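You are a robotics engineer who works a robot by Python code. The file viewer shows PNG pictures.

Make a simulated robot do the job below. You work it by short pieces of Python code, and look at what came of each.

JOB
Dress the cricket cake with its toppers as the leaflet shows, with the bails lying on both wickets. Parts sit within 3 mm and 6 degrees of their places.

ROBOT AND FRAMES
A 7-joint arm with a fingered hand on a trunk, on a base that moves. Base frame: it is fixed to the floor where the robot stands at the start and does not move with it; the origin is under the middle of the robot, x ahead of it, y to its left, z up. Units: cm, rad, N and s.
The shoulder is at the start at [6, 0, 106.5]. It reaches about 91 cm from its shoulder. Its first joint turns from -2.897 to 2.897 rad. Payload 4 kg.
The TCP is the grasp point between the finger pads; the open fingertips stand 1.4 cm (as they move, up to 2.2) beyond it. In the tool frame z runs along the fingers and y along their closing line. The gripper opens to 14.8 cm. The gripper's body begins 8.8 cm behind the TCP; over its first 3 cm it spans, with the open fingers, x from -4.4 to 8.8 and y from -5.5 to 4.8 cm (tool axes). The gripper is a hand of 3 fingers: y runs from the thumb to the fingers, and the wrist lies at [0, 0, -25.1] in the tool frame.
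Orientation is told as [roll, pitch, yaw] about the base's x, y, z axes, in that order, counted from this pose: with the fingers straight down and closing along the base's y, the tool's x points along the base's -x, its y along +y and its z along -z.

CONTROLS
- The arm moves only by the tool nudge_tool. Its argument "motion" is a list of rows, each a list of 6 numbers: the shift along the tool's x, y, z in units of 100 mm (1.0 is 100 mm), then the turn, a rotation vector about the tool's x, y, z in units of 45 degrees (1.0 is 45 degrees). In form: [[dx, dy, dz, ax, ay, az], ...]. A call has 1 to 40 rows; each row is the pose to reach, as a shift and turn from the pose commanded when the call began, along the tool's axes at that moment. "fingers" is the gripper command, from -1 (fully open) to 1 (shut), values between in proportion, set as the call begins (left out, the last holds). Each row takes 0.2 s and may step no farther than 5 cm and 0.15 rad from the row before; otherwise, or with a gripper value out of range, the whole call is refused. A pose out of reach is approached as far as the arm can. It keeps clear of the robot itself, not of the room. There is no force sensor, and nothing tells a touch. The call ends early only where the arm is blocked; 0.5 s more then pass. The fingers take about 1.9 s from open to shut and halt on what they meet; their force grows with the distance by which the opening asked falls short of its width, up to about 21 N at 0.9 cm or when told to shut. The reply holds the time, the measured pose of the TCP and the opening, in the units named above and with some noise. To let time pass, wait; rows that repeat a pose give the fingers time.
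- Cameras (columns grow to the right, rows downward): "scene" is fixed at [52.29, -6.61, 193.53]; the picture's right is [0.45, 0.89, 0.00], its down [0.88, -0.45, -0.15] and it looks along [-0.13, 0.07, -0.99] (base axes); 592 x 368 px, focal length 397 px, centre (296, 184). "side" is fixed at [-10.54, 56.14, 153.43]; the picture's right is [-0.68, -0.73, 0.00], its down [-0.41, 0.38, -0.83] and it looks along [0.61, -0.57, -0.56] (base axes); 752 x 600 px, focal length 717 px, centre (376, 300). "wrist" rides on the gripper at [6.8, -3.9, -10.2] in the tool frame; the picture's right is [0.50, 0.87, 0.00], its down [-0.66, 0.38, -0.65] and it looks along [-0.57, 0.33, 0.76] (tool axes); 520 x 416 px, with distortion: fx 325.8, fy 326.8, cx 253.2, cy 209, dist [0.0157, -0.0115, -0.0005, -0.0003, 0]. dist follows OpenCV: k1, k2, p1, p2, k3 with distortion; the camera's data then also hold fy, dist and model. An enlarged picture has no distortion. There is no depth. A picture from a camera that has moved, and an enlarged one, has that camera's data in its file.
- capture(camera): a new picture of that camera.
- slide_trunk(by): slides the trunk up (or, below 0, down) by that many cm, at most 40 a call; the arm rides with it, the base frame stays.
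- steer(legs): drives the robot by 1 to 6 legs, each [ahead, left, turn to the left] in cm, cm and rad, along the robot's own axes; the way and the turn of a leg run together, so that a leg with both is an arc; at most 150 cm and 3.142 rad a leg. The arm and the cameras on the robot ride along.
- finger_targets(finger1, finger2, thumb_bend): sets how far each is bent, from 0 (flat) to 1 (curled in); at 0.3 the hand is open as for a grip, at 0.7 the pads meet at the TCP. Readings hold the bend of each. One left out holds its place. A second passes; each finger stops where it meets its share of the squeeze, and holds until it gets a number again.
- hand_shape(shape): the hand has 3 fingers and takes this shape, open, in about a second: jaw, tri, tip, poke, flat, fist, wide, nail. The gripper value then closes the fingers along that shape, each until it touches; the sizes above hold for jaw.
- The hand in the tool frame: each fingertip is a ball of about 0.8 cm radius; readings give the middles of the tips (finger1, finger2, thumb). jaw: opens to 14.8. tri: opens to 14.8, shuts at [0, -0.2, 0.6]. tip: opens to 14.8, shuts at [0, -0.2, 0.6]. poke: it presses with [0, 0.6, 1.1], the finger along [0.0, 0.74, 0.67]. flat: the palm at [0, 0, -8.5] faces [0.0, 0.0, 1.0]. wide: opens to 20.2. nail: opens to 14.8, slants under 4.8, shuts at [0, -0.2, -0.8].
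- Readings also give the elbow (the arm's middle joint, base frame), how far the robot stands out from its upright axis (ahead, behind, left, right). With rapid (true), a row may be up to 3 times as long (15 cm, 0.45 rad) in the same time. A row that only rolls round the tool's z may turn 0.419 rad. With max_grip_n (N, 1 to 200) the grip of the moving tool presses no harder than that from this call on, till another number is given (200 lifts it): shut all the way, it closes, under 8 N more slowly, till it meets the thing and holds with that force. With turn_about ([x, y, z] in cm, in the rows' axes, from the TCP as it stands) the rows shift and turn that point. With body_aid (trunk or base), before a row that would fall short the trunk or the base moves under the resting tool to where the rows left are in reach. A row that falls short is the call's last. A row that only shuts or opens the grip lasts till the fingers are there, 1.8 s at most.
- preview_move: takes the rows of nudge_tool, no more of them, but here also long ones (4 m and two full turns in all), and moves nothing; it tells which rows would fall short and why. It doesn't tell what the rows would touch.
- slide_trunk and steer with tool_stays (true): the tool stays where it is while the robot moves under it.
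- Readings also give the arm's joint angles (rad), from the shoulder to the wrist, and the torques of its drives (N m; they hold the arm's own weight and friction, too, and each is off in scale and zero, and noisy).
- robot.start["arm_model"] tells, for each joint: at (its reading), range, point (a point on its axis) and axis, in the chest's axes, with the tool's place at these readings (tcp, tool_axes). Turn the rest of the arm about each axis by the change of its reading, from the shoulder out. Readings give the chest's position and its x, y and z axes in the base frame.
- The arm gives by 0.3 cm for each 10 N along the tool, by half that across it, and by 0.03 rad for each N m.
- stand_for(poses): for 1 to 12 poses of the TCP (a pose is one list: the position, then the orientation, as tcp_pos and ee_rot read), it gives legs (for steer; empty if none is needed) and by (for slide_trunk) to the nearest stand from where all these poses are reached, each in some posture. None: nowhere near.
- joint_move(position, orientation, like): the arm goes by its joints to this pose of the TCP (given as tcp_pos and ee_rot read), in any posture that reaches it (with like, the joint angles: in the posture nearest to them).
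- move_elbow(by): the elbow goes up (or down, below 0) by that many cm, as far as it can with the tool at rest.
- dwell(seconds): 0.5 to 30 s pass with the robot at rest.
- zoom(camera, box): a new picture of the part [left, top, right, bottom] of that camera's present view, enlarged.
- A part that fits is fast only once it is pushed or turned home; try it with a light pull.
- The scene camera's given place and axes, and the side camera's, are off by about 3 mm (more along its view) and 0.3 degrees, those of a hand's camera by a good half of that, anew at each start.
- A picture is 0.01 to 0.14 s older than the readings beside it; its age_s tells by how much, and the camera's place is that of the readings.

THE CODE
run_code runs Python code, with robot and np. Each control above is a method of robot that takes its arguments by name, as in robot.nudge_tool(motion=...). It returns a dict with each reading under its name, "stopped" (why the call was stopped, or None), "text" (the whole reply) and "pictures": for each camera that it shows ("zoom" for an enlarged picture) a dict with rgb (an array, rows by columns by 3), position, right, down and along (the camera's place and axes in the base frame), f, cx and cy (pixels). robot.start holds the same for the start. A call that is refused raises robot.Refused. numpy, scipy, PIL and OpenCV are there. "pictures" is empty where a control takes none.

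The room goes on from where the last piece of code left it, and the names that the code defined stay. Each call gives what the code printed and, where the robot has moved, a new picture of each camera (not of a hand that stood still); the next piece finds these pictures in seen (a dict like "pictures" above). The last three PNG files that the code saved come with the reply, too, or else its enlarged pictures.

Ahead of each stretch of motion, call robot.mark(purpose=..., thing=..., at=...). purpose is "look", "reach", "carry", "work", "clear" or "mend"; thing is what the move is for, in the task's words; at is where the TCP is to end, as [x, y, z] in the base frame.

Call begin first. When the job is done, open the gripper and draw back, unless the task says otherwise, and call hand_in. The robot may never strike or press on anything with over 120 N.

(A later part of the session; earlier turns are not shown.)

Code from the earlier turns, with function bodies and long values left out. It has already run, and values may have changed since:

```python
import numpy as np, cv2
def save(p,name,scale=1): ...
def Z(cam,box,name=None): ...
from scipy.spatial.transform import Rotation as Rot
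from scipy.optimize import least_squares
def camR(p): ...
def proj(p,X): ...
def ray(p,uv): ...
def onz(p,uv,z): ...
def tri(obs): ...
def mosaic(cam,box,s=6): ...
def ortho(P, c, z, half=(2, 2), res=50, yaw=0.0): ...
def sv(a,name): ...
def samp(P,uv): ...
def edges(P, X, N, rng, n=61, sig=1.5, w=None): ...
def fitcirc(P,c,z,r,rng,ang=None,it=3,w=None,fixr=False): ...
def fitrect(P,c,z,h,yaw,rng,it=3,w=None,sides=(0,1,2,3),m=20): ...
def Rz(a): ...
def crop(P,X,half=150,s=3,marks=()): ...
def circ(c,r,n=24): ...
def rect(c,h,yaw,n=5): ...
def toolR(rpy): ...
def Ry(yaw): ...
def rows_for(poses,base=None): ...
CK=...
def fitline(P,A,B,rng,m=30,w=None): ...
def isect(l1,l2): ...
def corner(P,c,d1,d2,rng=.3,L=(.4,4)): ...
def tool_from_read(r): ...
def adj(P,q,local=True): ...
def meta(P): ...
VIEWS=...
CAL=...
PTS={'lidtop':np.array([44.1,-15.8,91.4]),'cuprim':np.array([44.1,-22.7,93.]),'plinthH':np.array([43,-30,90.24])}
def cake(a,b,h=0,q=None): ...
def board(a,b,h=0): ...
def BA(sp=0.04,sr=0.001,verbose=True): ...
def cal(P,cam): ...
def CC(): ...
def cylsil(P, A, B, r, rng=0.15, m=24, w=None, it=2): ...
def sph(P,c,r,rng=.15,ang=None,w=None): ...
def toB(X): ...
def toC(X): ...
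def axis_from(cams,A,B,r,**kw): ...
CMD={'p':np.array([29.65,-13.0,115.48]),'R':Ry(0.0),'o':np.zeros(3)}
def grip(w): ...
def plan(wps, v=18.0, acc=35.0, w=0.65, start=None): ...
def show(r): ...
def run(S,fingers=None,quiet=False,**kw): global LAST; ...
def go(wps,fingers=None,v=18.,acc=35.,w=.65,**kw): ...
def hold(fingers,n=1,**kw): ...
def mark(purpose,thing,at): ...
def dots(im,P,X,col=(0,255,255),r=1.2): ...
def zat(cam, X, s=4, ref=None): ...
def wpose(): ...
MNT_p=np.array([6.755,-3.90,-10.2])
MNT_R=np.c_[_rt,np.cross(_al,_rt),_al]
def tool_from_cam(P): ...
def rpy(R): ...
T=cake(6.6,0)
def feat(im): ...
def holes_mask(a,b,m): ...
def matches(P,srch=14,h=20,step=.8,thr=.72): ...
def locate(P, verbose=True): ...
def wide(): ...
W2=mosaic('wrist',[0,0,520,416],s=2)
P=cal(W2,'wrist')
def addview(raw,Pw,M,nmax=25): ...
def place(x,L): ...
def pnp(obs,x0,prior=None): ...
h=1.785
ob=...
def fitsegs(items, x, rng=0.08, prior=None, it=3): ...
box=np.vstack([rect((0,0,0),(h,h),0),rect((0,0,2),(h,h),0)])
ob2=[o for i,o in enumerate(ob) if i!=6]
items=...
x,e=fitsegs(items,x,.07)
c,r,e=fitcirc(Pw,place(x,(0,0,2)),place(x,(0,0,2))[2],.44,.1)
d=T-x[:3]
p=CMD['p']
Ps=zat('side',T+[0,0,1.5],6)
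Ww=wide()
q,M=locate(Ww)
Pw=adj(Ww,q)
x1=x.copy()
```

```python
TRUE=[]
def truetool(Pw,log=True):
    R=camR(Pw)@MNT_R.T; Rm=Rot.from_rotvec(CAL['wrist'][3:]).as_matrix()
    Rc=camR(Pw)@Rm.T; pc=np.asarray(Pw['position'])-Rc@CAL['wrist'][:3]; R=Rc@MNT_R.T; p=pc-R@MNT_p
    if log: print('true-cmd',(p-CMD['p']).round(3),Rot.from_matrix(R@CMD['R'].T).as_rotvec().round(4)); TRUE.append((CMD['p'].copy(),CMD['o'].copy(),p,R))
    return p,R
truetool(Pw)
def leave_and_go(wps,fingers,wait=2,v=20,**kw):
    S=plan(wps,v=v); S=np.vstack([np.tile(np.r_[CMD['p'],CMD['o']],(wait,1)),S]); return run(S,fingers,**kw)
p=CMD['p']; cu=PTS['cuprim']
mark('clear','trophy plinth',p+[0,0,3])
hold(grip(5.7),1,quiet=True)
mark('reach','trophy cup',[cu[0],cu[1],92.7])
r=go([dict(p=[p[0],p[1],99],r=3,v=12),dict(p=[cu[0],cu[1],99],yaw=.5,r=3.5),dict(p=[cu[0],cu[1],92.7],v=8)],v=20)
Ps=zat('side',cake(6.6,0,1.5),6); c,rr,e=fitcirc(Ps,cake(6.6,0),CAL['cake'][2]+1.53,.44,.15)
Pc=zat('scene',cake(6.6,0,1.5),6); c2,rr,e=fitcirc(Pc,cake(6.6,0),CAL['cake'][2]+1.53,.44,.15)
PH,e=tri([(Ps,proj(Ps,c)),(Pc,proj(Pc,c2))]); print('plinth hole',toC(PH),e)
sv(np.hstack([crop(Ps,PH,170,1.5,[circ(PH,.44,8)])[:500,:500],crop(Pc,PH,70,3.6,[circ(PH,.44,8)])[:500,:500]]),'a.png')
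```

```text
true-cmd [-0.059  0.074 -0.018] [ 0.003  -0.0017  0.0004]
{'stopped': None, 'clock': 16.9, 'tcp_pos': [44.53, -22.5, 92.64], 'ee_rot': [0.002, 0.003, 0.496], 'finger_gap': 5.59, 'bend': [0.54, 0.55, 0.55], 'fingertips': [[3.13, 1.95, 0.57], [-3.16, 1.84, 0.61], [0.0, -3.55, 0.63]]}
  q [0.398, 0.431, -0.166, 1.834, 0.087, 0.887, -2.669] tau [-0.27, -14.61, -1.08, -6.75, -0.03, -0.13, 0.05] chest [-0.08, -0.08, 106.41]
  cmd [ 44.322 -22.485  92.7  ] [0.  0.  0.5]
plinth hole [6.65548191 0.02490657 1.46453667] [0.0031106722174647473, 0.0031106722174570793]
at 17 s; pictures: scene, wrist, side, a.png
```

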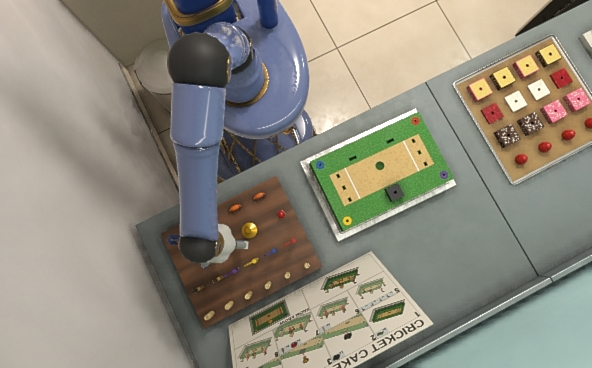

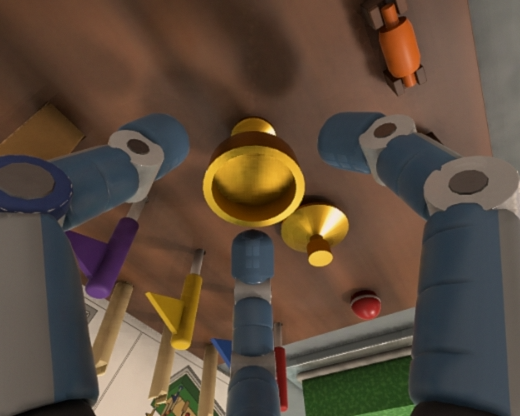

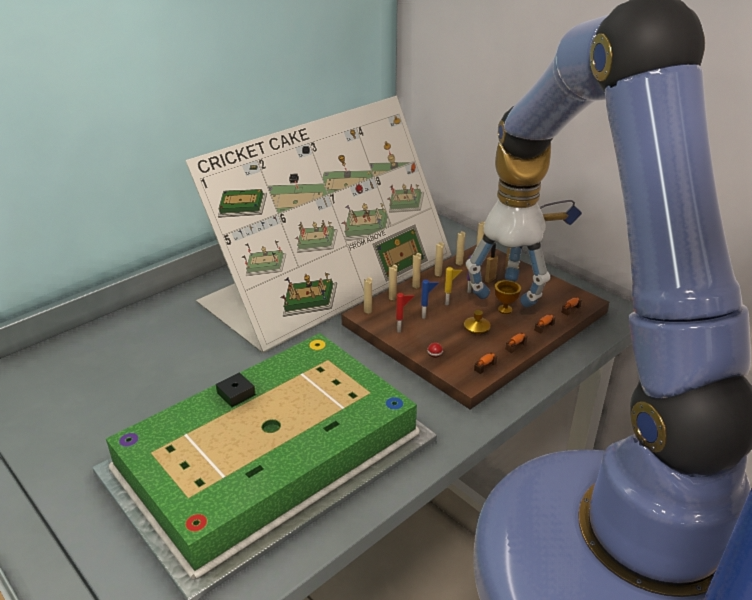

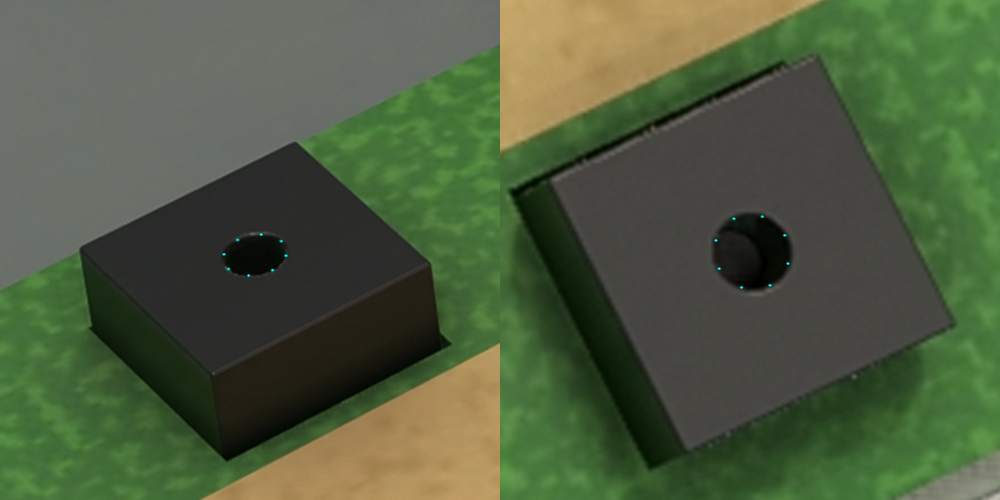

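```python
Pw=zat('wrist',cu,3); c,rr,e=fitcirc(Pw,cu,cu[2],2.0,.25); print(c,rr,e)
p_,R_=truetool(Pw,False); print('tool',p_.round(3),'cup in tool',(R_.T@(c-p_)).round(3),'base offs',(c-p_).round(3))
sv(dots(np.asarray(Pw['rgb']).copy(),Pw,circ(c,rr)),'a.png')
```

```text
[ 44.29485093 -22.40507435  92.75299145] 2.0014749714181086 0.002636381041233828
tool [ 44.285 -22.416  92.751] cup in tool [-0.014  0.005 -0.002] base offs [0.01  0.011 0.002]
at 17 s; pictures: a.png
```

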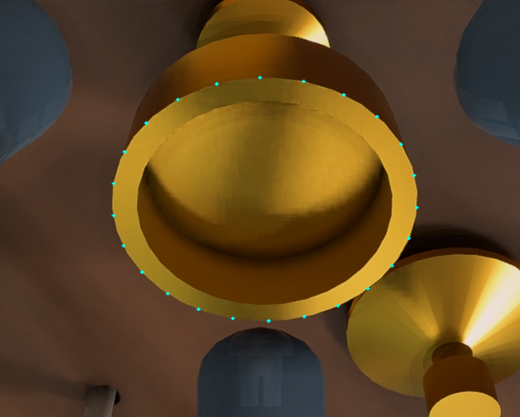

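```python
r=hold(1.0,max_grip_n=9)
p=CMD['p']
mark('carry','trophy cup',[PH[0],PH[1],98.1])
r=go([dict(p=[p[0],p[1],95.2],v=5,r=.3),dict(p=[p[0],p[1],102],r=4.5,v=14),dict(p=[PH[0],PH[1]-.05,102],yaw=.47,r=1.5),dict(p=[PH[0],PH[1]-.05,100.4],v=6)],v=20)
Ps=zat('side',PH+[0,0,3.5],5); save(Ps,'b.png')
Ww=wide(); q,M=locate(Ww); truetool(adj(Ww,q))
Pw=adj(zat('wrist',PH+[0,0,4.5],2.5),q); save(Pw,'a.png')
```

```text
{'stopped': None, 'clock': 18.3, 'tcp_pos': [44.53, -22.51, 92.67], 'ee_rot': [0.002, 0.003, 0.494], 'finger_gap': 3.75, 'bend': [0.61, 0.61, 0.6], 'fingertips': [[2.22, 1.15, 0.48], [-2.25, 1.13, 0.51], [-0.07, -2.59, 0.45]]}
  q [0.398, 0.431, -0.166, 1.834, 0.087, 0.887, -2.669] tau [-0.1, -13.84, -1.06, -7.28, -0.02, -0.03, 0.02] chest [-0.08, -0.08, 106.41]
  cmd [ 44.322 -22.485  92.7  ] [0.  0.  0.5]
{'stopped': None, 'clock': 22.4, 'tcp_pos': [52.65, 21.99, 100.51], 'ee_rot': [0.005, 0.001, 0.475], 'finger_gap': 3.77, 'bend': [0.61, 0.61, 0.6], 'fingertips': [[2.18, 1.29, 0.46], [-2.2, 1.06, 0.51], [-0.07, -2.59, 0.45]]}
  q [-0.377, 0.527, 0.091, 1.414, -0.044, 1.203, -1.574] tau [0.44, -16.68, 0.15, -7.85, 0.08, -0.09, -0.03] chest [-0.09, -0.06, 106.39]
  cmd [ 52.658  22.043 100.4  ] [0.   0.   0.47]
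locate n 185 med err 0.007 q [ 0.0121 -0.1449 -0.0061 -0.0038  0.0037  0.0007]
true-cmd [-0.113  0.034 -0.069] [0.0101 0.0036 0.0064]
at 22 s; pictures: scene, wrist, side, b.png, a.png
```

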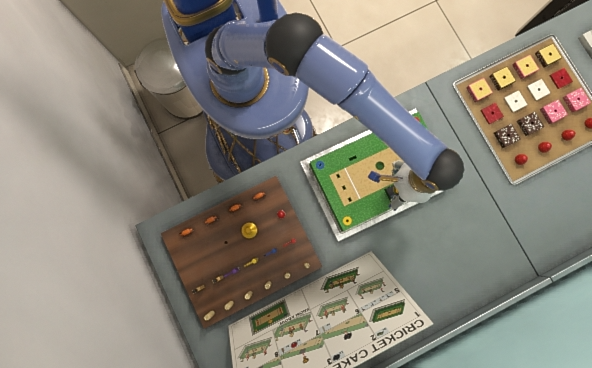

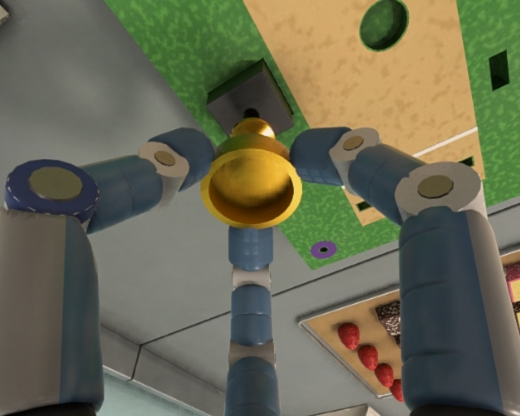

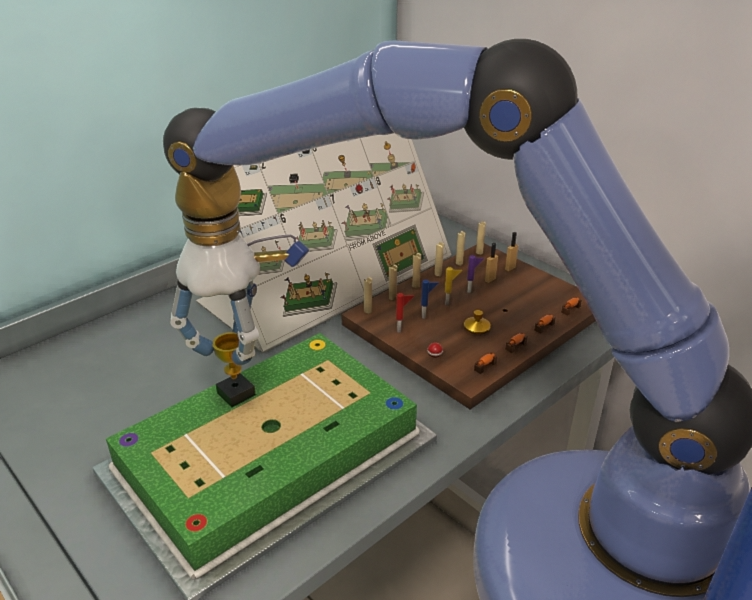

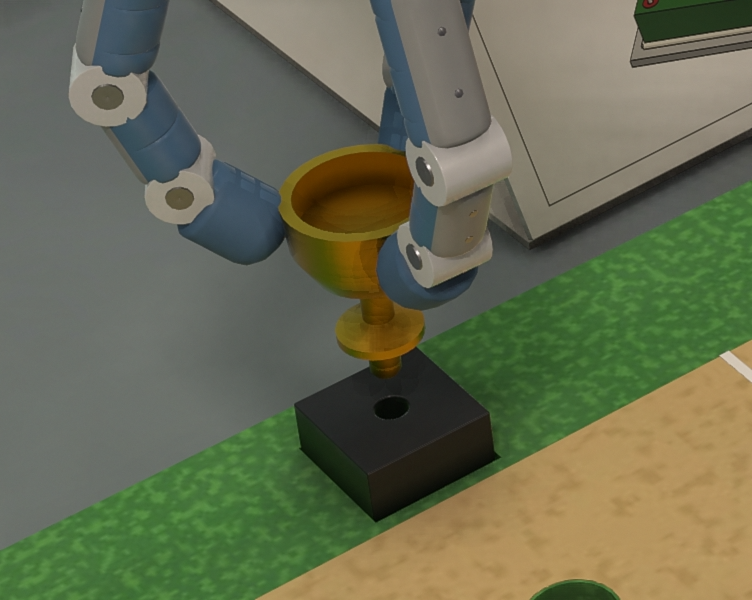

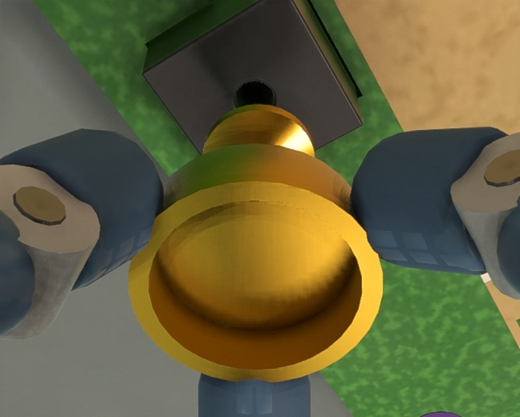

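```python
def Rx_(x): return Rot.from_euler('xyz',x[3:6]).as_matrix()
def curve(item,x):
    P,kind=item[:2]; R=Rx_(x); cl=R.T@(np.asarray(P['position'])-x[:3])
    if kind=='seg':
        A,B=np.array(item[2],float),np.array(item[3],float); L=A+(B-A)*np.linspace(0,1,12)[:,None]; Tn=np.tile(B-A,(12,1))
    elif kind=='arc': # z, r, from, to (deg, 0 = the side facing the camera)
        z,r,a0,a1=item[2:6]; th=np.arctan2(cl[1],cl[0])+np.radians(np.linspace(a0,a1,max(6,int(abs(a1-a0)/8))))
        L=np.c_[r*np.cos(th),r*np.sin(th),np.full(len(th),z)]; Tn=np.c_[-np.sin(th),np.cos(th),0*th]
    elif kind=='cyl': # z0, z1, r, sides
        z0,z1,r=item[2:5]; sides=item[5] if len(item)>5 else (1,-1); az=np.arctan2(cl[1],cl[0]); da=np.arccos(r/np.hypot(cl[0],cl[1]))
        L=np.array([(r*np.cos(az+s*da),r*np.sin(az+s*da),z) for s in sides for z in np.linspace(z0,z1,10)]); Tn=np.tile([0,0,1.],(len(L),1))
    X=place(x,L); N=np.cross(Tn@R.T,X-P['position']); N/=np.linalg.norm(N,axis=1,keepdims=True)
    return P,L,X,N
def fitpart(items,x,rng=(.15,.08,.05),prior=(1,1,1,.1,.1,.1),rep=True,sig=2.5):
    x0=x.copy(); prior=np.array(prior,float)
    for g in rng:
        D=[]
        for it in items:
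            P,L,X,N=curve(it,x); off,st=edges(P,X,N,g,sig=sig*.08/max(g,.08)*1.0+.5); D.append((L,N,(X*N).sum(1)+off))
        f=lambda x:np.r_[np.concatenate([(place(x,L)*N).sum(1)-t for L,N,t in D])/.01,(x-x0)/prior]
        s=least_squares(f,x,loss='cauchy',f_scale=max(1,g/.05),x_scale=[.1]*3+[.02]*3); x=s.x
    if rep: print('res',[round(float(np.median(np.abs((place(x,L)*N).sum(1)-t))),3) for L,N,t in D])
    return x
def overlay(items,x,cams,name,ctr,half,extra=()):
    ims=[]
    for P in cams:
        hf=half*P['f']/np.linalg.norm(ctr-P['position'])
        ims.append(cv2.resize(crop(P,ctr,hf,300/hf,[curve(it,x)[2] for it in items if it[0] is P]+list(extra)),(600,600)))
    sv(np.hstack(ims),name)
# cup model from the first pictures (z = 0 at the underside of the foot)
C3=CC()
x0=np.r_[cu[:2],CAL['board'][2],0,0,0]
for P in C3[1:]:
    c,rr,e=fitcirc(P,x0[:3],x0[2]+.3,1.2,.15,ang=np.degrees(np.arctan2(*(P['position']-x0[:3])[[1,0]]))+np.linspace(-130,130,40)); print(toB(c),rr,e)
    print(fitcirc(P,cu,cu[2],1.65,.15))
CUP=lambda Pw,Ps:[(Pw,'arc',4.42,2.0,-180,-80),(Pw,'arc',4.42,2.0,-40,40),(Pw,'arc',4.42,2.0,80,180),(Pw,'arc',4.42,1.65,-180,180),(Pw,'arc',.3,1.2,-70,70),(Ps,'arc',4.42,2.0,-190,10),(Ps,'arc',4.42,1.65,-190,10),(Ps,'arc',.3,1.2,-130,80),(Ps,'cyl',-1.1,-.9,.4)]
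ctr_w=tri([(Pw,(255,283)),(Ps,(362,192))])[0]; ft=tri([(Pw,(259,153)),(Ps,(380,326))])[0]; print(toC(ctr_w),toC(ft))
u=(ctr_w-ft)/np.linalg.norm(ctr_w-ft)
def x_from(base,u,yaw=0):
    R=Rot.from_rotvec(np.cross([0,0,1],u)).as_matrix()@Rz(yaw); return np.r_[base,Rot.from_matrix(R).as_euler('xyz')]
x=x_from(ctr_w-4.42*u,u); items=CUP(Pw,Ps); x=fitpart(items,x,prior=(1,1,1,.1,.1,.001)); print(toC(x[:3]),x[3:],'tip',toC(place(x,(0,0,-1.4))),'hole',toC(PH))
overlay(items,x,[Pw,Ps],'a.png',place(x,(0,0,1.5)),4,[circ(PH,.44,8)])
```

```text
[-3.49742258 -2.7356313   0.3       ] 1.1028919816661624 0.003415985017702642
(array([ 44.32573284, -22.49661085,  92.75299145]), np.float64(1.670964921776085), 0.0037090974417448635)
[-3.49800848 -2.71019276  0.3       ] 1.1101936906421506 0.004796096619865648
(array([ 44.32047075, -22.48349117,  92.75299145]), np.float64(1.6729386166496403), 0.00272137191093665)
[ 6.65927994 -0.07672139  8.22241013] [ 6.57607999 -0.02197136  4.10964427]
res [0.006, 0.002, 0.023, 0.018, 0.014, 0.007, 0.02, 0.043, 0.004]
[6.62316735 0.02990645 3.88116914] [0.01105963 0.00760436 0.00013703] tip [6.61207253 0.04507079 2.48129524] hole [6.65548191 0.02490657 1.46453667]
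at 22 s; pictures: a.png
```

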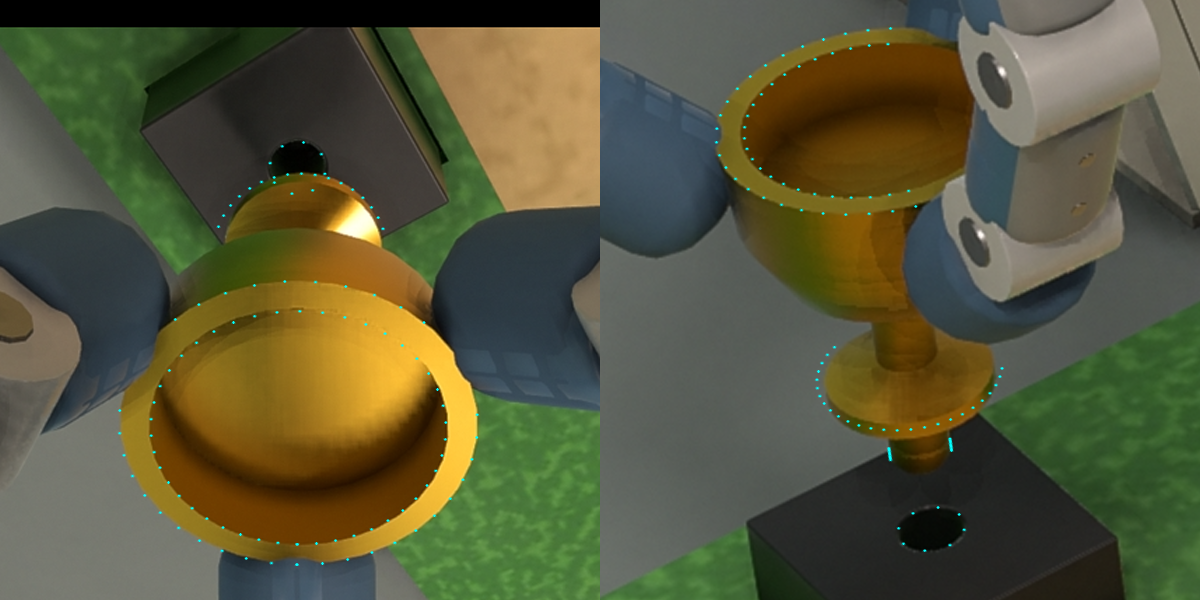

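```python
CUP=lambda Pw,Ps:[(Pw,'arc',4.42,2.0,-180,-80),(Pw,'arc',4.42,2.0,-40,40),(Pw,'arc',4.42,2.0,80,180),(Pw,'arc',4.42,1.672,-180,180),(Pw,'arc',.3,1.105,-70,70),(Ps,'arc',4.42,2.0,-190,10),(Ps,'arc',4.42,1.672,-190,10),(Ps,'arc',.3,1.105,-130,80),(Ps,'cyl',-1.1,-.9,.39)]
items=CUP(Pw,Ps); x=fitpart(items,x,rng=(.1,.07,.05),prior=(1,1,1,.1,.1,.001)); print(toC(x[:3]),x[3:],'tip',toC(place(x,(0,0,-1.4))),'hole',toC(PH))
overlay(items,x,[Pw,Ps],'a.png',place(x,(0,0,0)),2.5,[circ(PH,.44,8),place(x,circ((0,0,-1.4),.3,12))])
```

```text
res [0.006, 0.003, 0.021, 0.006, 0.016, 0.008, 0.012, 0.019, 0.008]
[6.61320317 0.03154923 3.88274437] [0.01263145 0.00949741 0.00013822] tip [6.59939518 0.0488353  2.48291919] hole [6.65548191 0.02490657 1.46453667]
at 22 s; pictures: a.png
```

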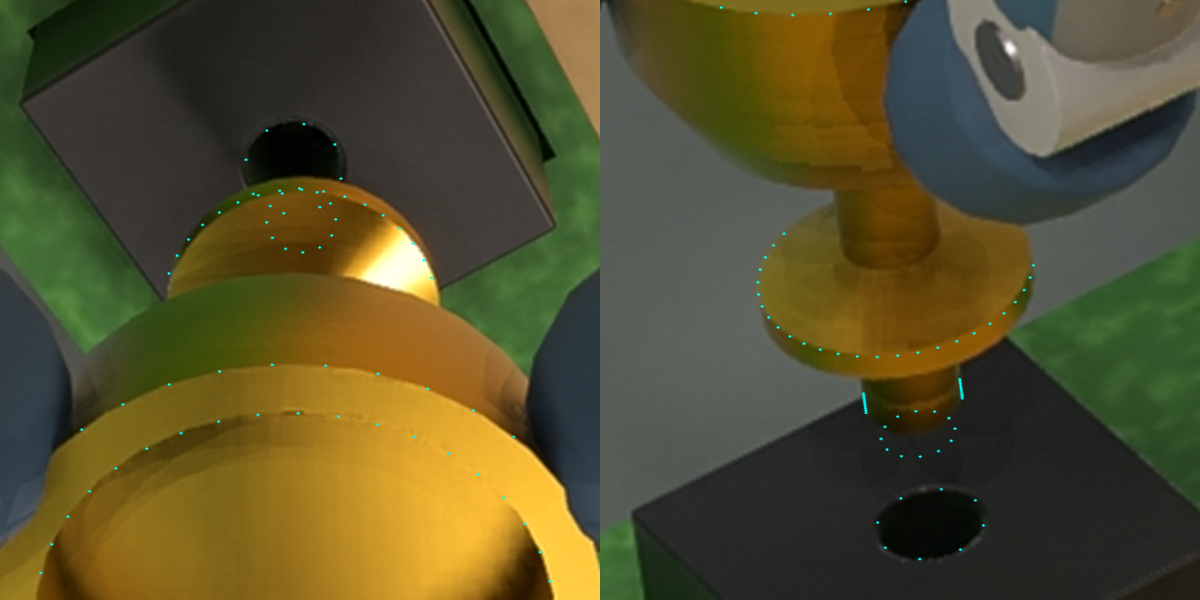

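```python
d=PH-place(x,(0,0,-1.1)); d[2]=PH[2]-x[2]-.03; print(d); p=CMD['p']
r=go([dict(p=p+[d[0],d[1],-.7],r=.3,v=2.5),dict(p=p+d,v=2)])
Ps=zat('side',PH+[0,0,2.5],6)
Ww=wide(); q,M=locate(Ww); truetool(adj(Ww,q)); Pw=adj(zat('wrist',PH+[0,0,3.5],2.5),q)
x1=x.copy(); x1[:3]+=d; items=CUP(Pw,Ps)[:-1]; x1=fitpart(items,x1,prior=(1,1,1,.1,.1,.001)); print(toC(x1[:3]),x1[3:])
overlay(items,x1,[Pw,Ps],'a.png',place(x1,(0,0,1.5)),4)
```

```text
[ 0.05251492 -0.02176666 -2.4482077 ]
{'stopped': None, 'clock': 24.2, 'tcp_pos': [52.59, 22.04, 97.99], 'ee_rot': [0.005, 0.001, 0.475], 'finger_gap': 3.76, 'bend': [0.61, 0.61, 0.6], 'fingertips': [[2.23, 1.19, 0.58], [-2.18, 1.2, 0.59], [-0.07, -2.59, 0.45]]}
  q [-0.374, 0.552, 0.093, 1.452, -0.047, 1.14, -1.573] tau [-0.01, -16.97, 0.0, -7.74, -0.01, -0.08, 0.02] chest [-0.08, -0.07, 106.39]
  cmd [52.71  22.022 97.952] [0.   0.   0.47]
locate n 171 med err 0.007 q [ 0.0959 -0.0733  0.0793 -0.0049  0.0013 -0.0004]
true-cmd [-0.049  0.042 -0.064] [0.009  0.0011 0.0062]
res [0.008, 0.004, 0.027, 0.007, 0.016, 0.005, 0.009, 0.009]
[6.72183564 0.00273424 1.45001605] [0.0120564  0.00793264 0.00014035]
at 24 s; pictures: scene, wrist, side, a.png
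```

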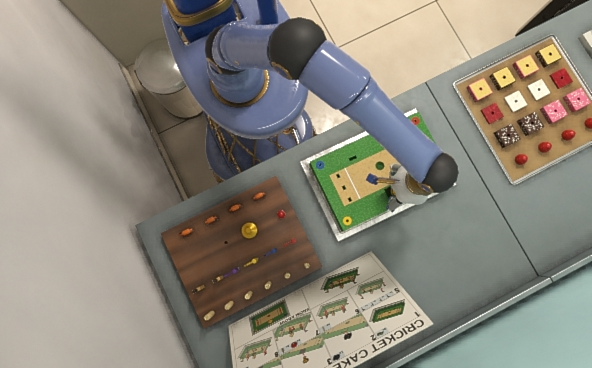

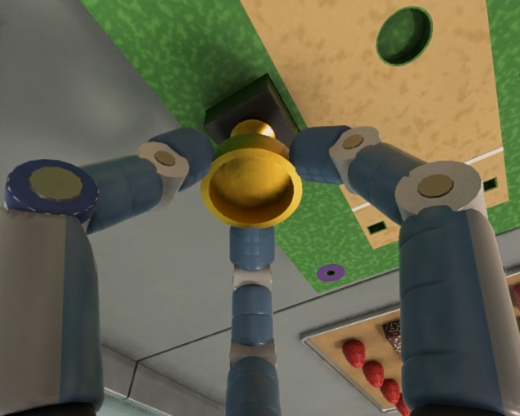

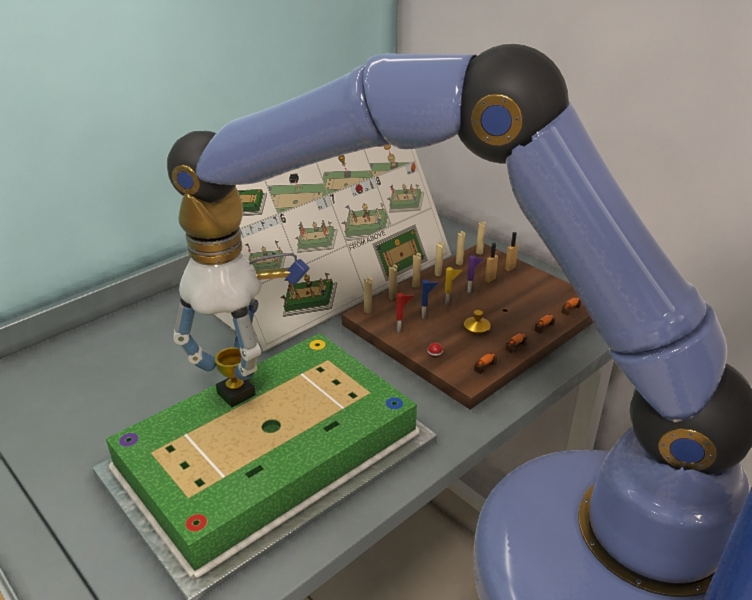

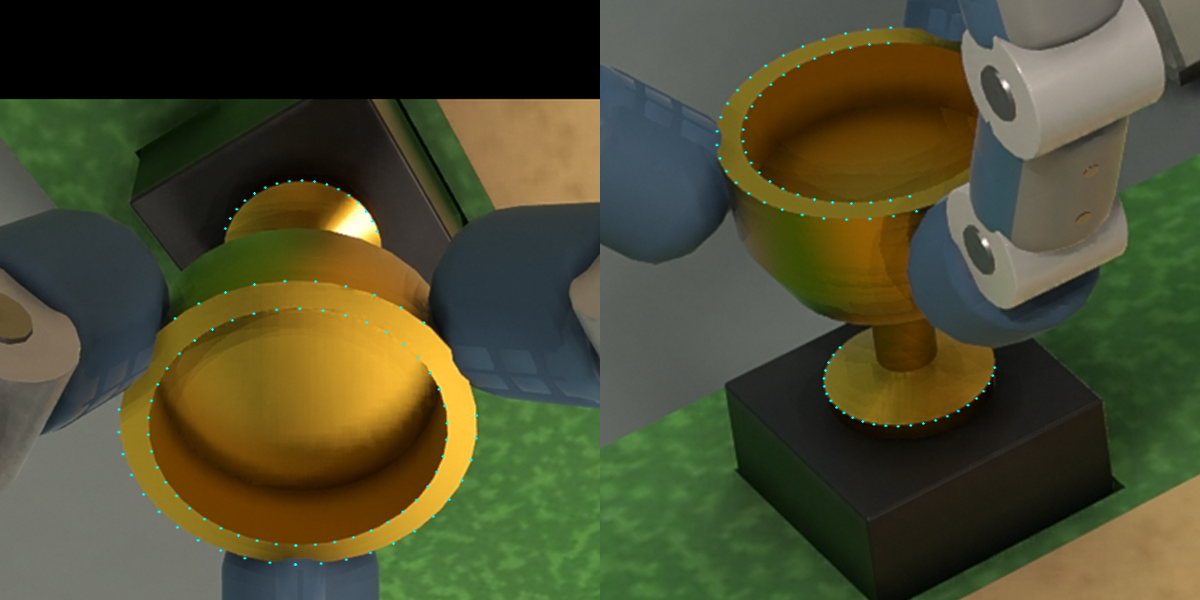

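```python
def letgo(thing,w,up,wait=2,v=8,dx=(0,0)):
    p=CMD['p']; mark('clear',thing,p+[dx[0],dx[1],up])
    return leave_and_go([dict(p=p+[dx[0],dx[1],up])],grip(w),wait,v=v,quiet=True)
letgo('trophy cup',5.4,3.0)
li=PTS['lidtop']; p=CMD['p']
mark('reach','trophy lid',[li[0],li[1],91.35])
r=go([dict(p=[li[0],li[1]-.04,99.5],yaw=.5,r=5),dict(p=[li[0],li[1]-.04,91.35],v=8)],v=20,fingers=grip(2.8))
Pw=zat('wrist',li,3); c,rr,e=fitcirc(Pw,li,li[2],.65,.25); print(c,rr,e)
p_,R_=truetool(Pw,False); print('tool',p_.round(3),'base offs',(c-p_).round(3))
sv(dots(np.asarray(Pw['rgb']).copy(),Pw,circ(c,rr)),'a.png')
Ps=zat('side',li+[0,0,1.5],6); save(Ps,'b.png')
# the cup as it now stands
Pc=zat('scene',PH+[0,0,4],6); Ps2=zat('side',PH+[0,0,3],6); o=[]
for P in(Pc,Ps2):
    c,rr,e=fitcirc(P,PH,PH[2]+4.42,2.0,.2); o.append((P,proj(P,c))); print(toC(c),rr,e)
RIM,e=tri(o); print('rim',toC(RIM),e)
```

```text
{'stopped': None, 'clock': 30.4, 'tcp_pos': [44.27, -15.73, 91.44], 'ee_rot': [0.004, 0.004, 0.503], 'finger_gap': 2.73, 'bend': [0.63, 0.63, 0.63], 'fingertips': [[1.84, 1.14, 0.6], [-1.85, 0.99, 0.64], [-0.06, -2.19, 0.68]]}
  q [0.274, 0.382, -0.134, 1.967, 0.068, 0.801, -2.52] tau [-0.25, -13.16, -0.68, -6.32, 0.01, -0.11, 0.05] chest [-0.08, -0.08, 106.47]
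  cmd [ 44.268 -15.613  91.35 ] [0.  0.  0.5]
[ 44.34205872 -15.5194267   91.25311002] 0.6504165553351231 0.0011448772726285004
tool [ 44.38  -15.611  91.345] base offs [-0.038  0.092 -0.092]
[6.6903492  0.01710719 5.88453667] 2.0011509194244614 0.005429298070244987
[6.66911977 0.02714775 5.88453667] 1.9899936759188885 0.0032887853576032077
rim [6.68890456 0.0197206  5.86917563] [0.0023354433400981822, 0.0023354433401053198]
at 30 s; pictures: scene, wrist, side, a.png, b.png
```

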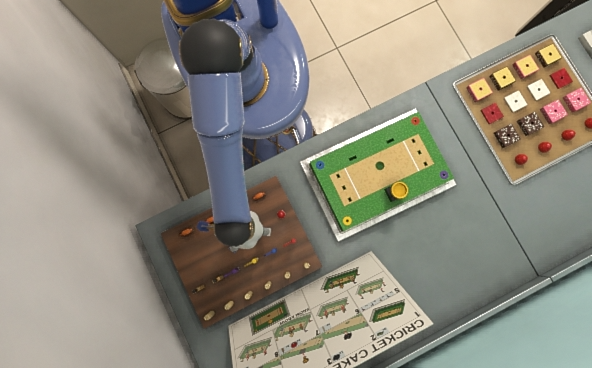

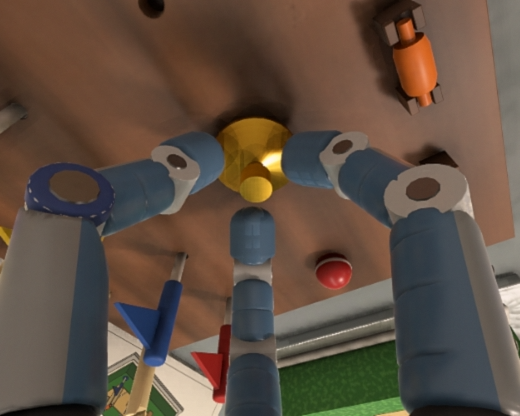

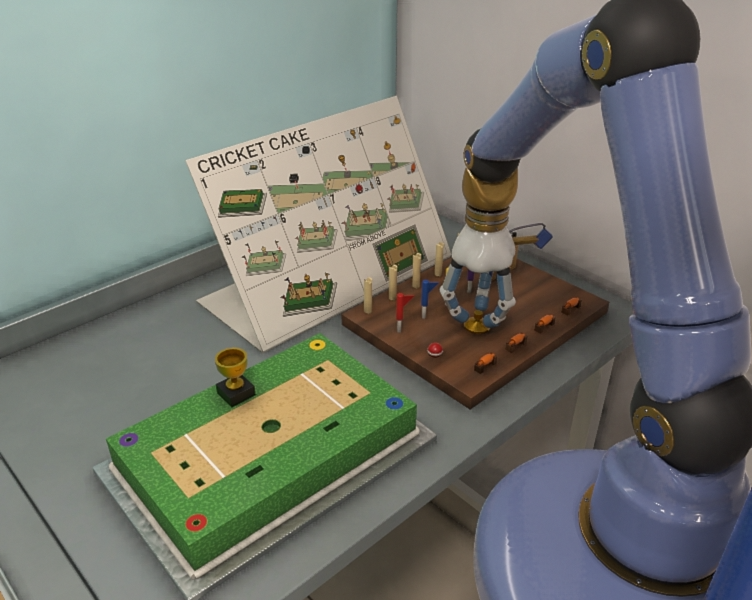

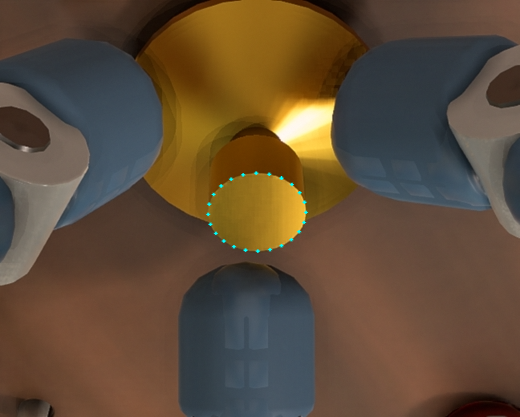

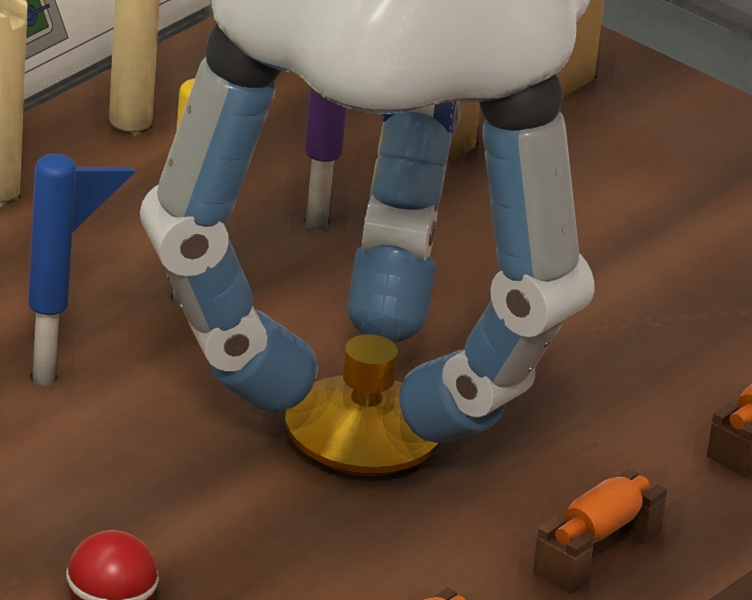

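```python
r=hold(1.0,max_grip_n=8)
p=CMD['p']
mark('carry','trophy lid',[RIM[0],RIM[1],100.7])
r=go([dict(p=[p[0],p[1],103.5],r=6,v=14),dict(p=[RIM[0]+.04,RIM[1]-.05,103.5],yaw=.47,r=1.8),dict(p=[RIM[0]+.04,RIM[1]-.05,101.5],v=6)],v=20)
Ps=zat('side',RIM+[0,0,1.5],6); save(Ps,'b.png')
Ww=wide(); q,M=locate(Ww); truetool(adj(Ww,q))
Pw=adj(zat('wrist',RIM+[0,0,2],3),q); save(Pw,'a.png')
C3=CC(); x0=np.r_[li[:2],CAL['board'][2],0,0,0]; o=[]
for P in C3:
    c,rr,e=fitcirc(P,x0[:3],x0[2]+.7,2.0,.15); print(toB(c),rr,e); o.append((P,proj(P,c)))
print(toB(tri(o)[0]))
```

```text
{'stopped': None, 'clock': 31.9, 'tcp_pos': [44.28, -15.73, 91.43], 'ee_rot': [0.004, 0.004, 0.503], 'finger_gap': 0.9, 'bend': [0.68, 0.68, 0.68], 'fingertips': [[1.13, 0.57, 0.48], [-1.01, 0.61, 0.48], [-0.03, -1.14, 0.62]]}
  q [0.274, 0.382, -0.134, 1.967, 0.068, 0.799, -2.52] tau [-0.1, -13.07, -0.72, -6.88, -0.02, -0.04, 0.01] chest [-0.08, -0.08, 106.47]
  cmd [ 44.268 -15.613  91.35 ] [0.  0.  0.5]
{'stopped': None, 'clock': 35.7, 'tcp_pos': [52.76, 21.93, 101.52], 'ee_rot': [0.0, -0.003, 0.472], 'finger_gap': 0.93, 'bend': [0.68, 0.68, 0.68], 'fingertips': [[1.13, 0.57, 0.48], [-1.01, 0.61, 0.48], [-0.03, -1.14, 0.62]]}
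  q [-0.37, 0.518, 0.103, 1.393, -0.058, 1.229, -1.564] tau [0.4, -16.63, 0.26, -8.05, 0.12, -0.11, -0.01] chest [-0.07, -0.07, 106.4]
  cmd [ 52.731  22.037 101.5  ] [0.   0.   0.47]
locate n 199 med err 0.0067 q [-0.021  -0.23    0.0501 -0.004   0.0043  0.0006]
true-cmd [-0.055 -0.016 -0.071] [ 0.0041 -0.0023  0.0053]
[-3.5416259   4.20501274  0.7       ] 2.0056998575511655 0.005025457056983646
[-3.53858491  4.17789172  0.7       ] 2.001210644327172 0.004801389821635294
[-3.54859186  4.20431082  0.7       ] 2.0006408425756184 0.0033106402330550302
[-3.54908718  4.20199607  0.71237742]
at 36 s; pictures: scene, wrist, side, b.png, a.png
```

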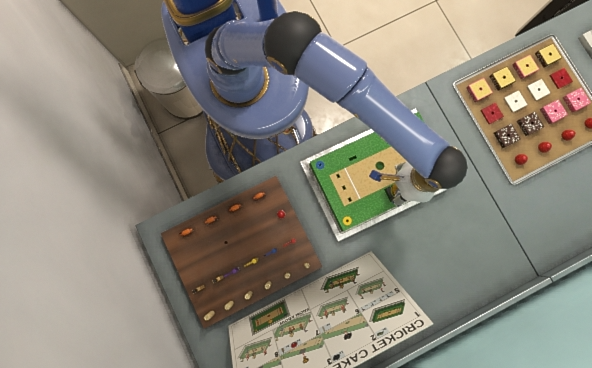

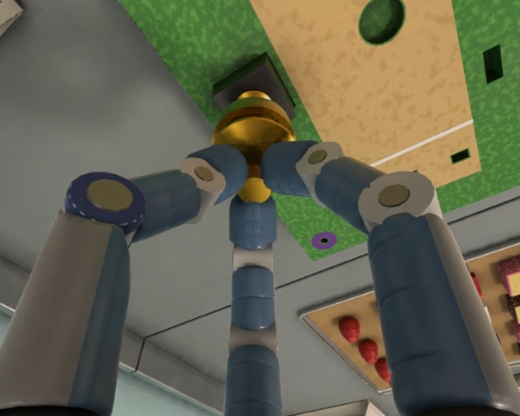

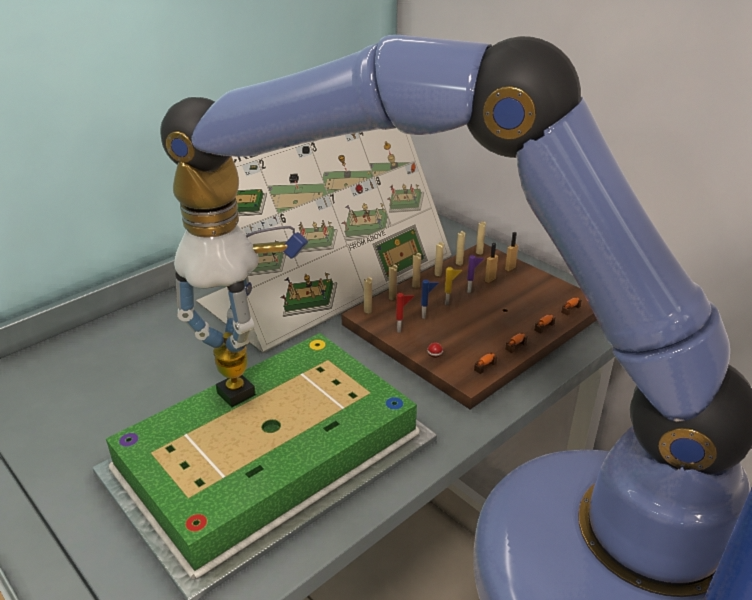

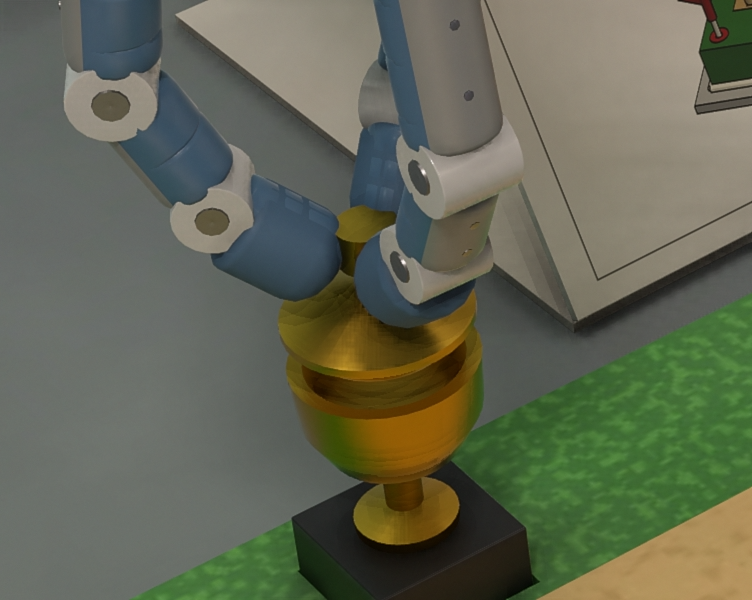

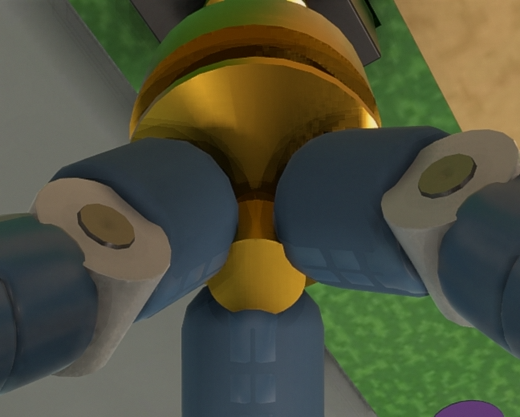

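```python
kt=tri([(Pw,(257,277)),(Ps,(366,225))])[0]; print(toC(kt))
x=np.r_[kt-[0,0,2.92],0,0,0]
items=[(Pw,'arc',2.92,.65,-30,30),(Pw,'arc',2.92,.65,80,130),(Pw,'arc',2.92,.65,-130,-80),(Pw,'arc',.71,2.0,-70,70),(Ps,'arc',.71,2.0,-100,80),(Ps,'arc',2.92,.65,-70,10),(Ps,'arc',2.92,.65,170,240)]
x=fitpart(items,x,rng=(.12,.07,.05),prior=(1,1,1,.1,.1,.001)); print(toC(x[:3]),x[3:],'rim',toC(RIM))
overlay(items,x,[Pw,Ps],'a.png',place(x,(0,0,1)),3,[circ(RIM,2.0,16)])
sv(crop(C3[1],li-[0,0,2],130,3,[circ(np.r_[li[:2],CAL['board'][2]+.5],2.0),circ(np.r_[li[:2],CAL['board'][2]],1.6)]),'b.png')
```

```text
[ 6.68687902 -0.0125495   9.25543315]
res [0.019, 0.023, 0.006, 0.005, 0.008, 0.012, 0.004]
[6.67448436 0.02573099 6.37891266] [0.01448795 0.00964906 0.00000179] rim [6.68890456 0.0197206  5.86917563]
at 36 s; pictures: a.png, b.png
```

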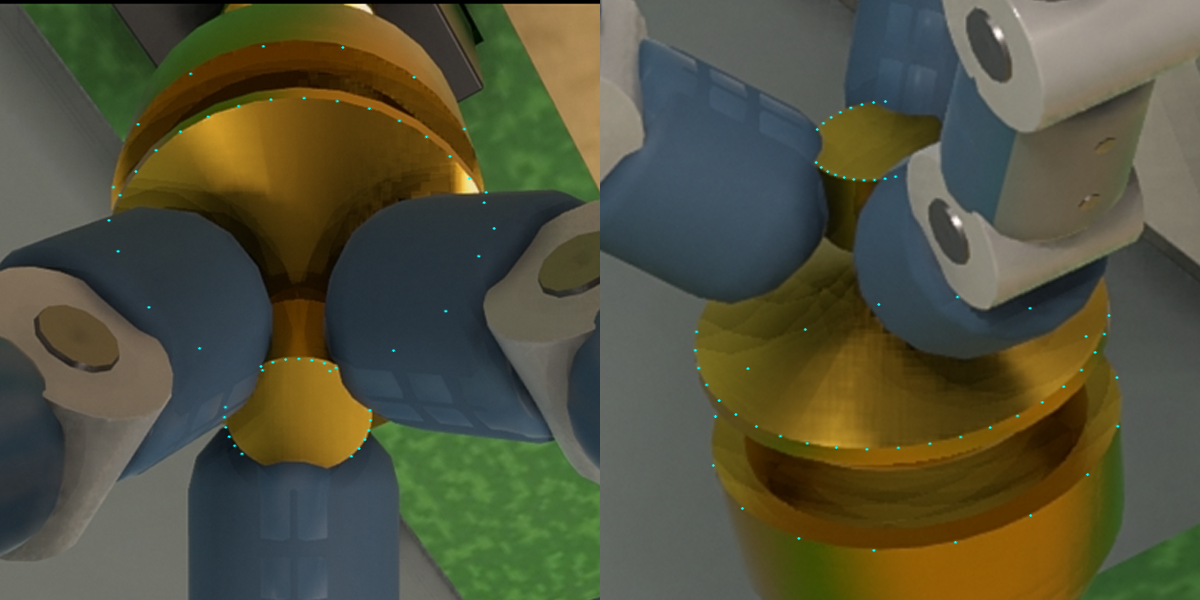

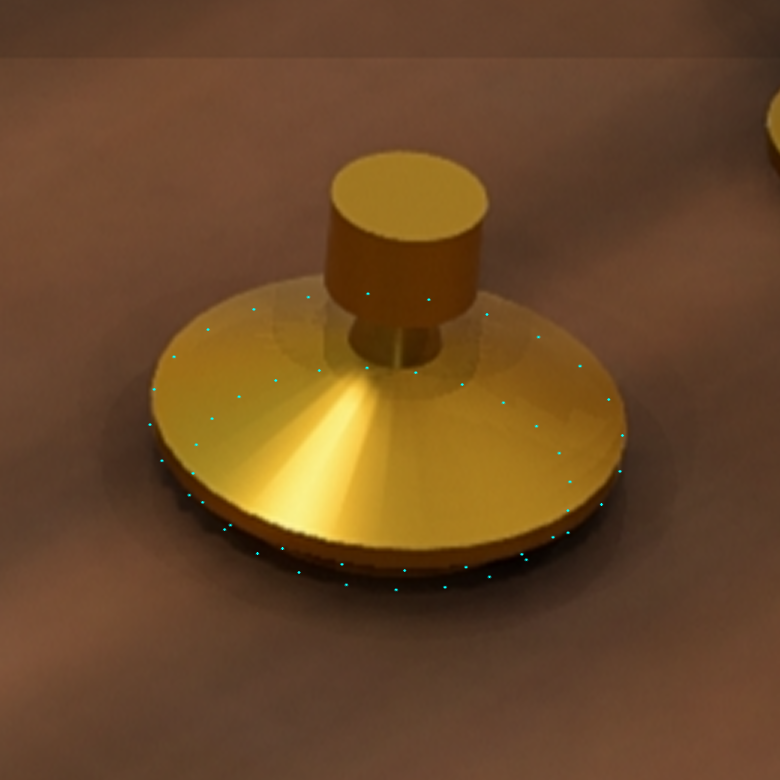

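```python
p=CMD['p']; d=np.array([0,0,-1.0])
r=go([dict(p=p+d,v=1.5)])
Ps=zat('side',RIM+[0,0,.5],6)
Ww=wide(); q,M=locate(Ww); truetool(adj(Ww,q)); Pw=adj(zat('wrist',RIM+[0,0,1],3),q)
x1=x.copy(); x1[:3]+=d
items=[(Pw,'arc',2.92,.65,-30,30),(Pw,'arc',2.92,.65,80,130),(Pw,'arc',2.92,.65,-130,-80),(Pw,'arc',.71,2.0,-70,70),(Ps,'arc',.71,2.0,-100,80),(Ps,'arc',2.92,.65,-70,10),(Ps,'arc',2.92,.65,170,240)]
x1=fitpart(items,x1,rng=(.07,.05),prior=(1,1,1,.1,.1,.001)); print(toC(x1[:3]),x1[3:])
overlay(items,x1,[Pw,Ps],'a.png',place(x1,(0,0,1)),3)
```

```text
{'stopped': None, 'clock': 36.7, 'tcp_pos': [52.73, 22.04, 100.52], 'ee_rot': [0.0, -0.003, 0.472], 'finger_gap': 0.93, 'bend': [0.68, 0.68, 0.68], 'fingertips': [[1.13, 0.57, 0.48], [-1.01, 0.61, 0.48], [-0.03, -1.14, 0.62]]}
  q [-0.37, 0.527, 0.105, 1.412, -0.058, 1.201, -1.564] tau [-0.11, -16.28, 0.43, -7.86, 0.0, -0.09, 0.02] chest [-0.07, -0.06, 106.4]
  cmd [ 52.731  22.037 100.5  ] [0.   0.   0.47]
locate n 201 med err 0.0075 q [ 0.0672 -0.2506 -0.0703 -0.0066  0.0024  0.0004]
true-cmd [-0.04   0.001 -0.063] [ 0.0049 -0.0035  0.0056]
res [0.026, 0.027, 0.007, 0.009, 0.01, 0.006, 0.005]
[6.69725119 0.03047666 5.40647109] [0.01236054 0.00550899 0.00000586]
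at 37 s; pictures: scene, wrist, side, a.png
```

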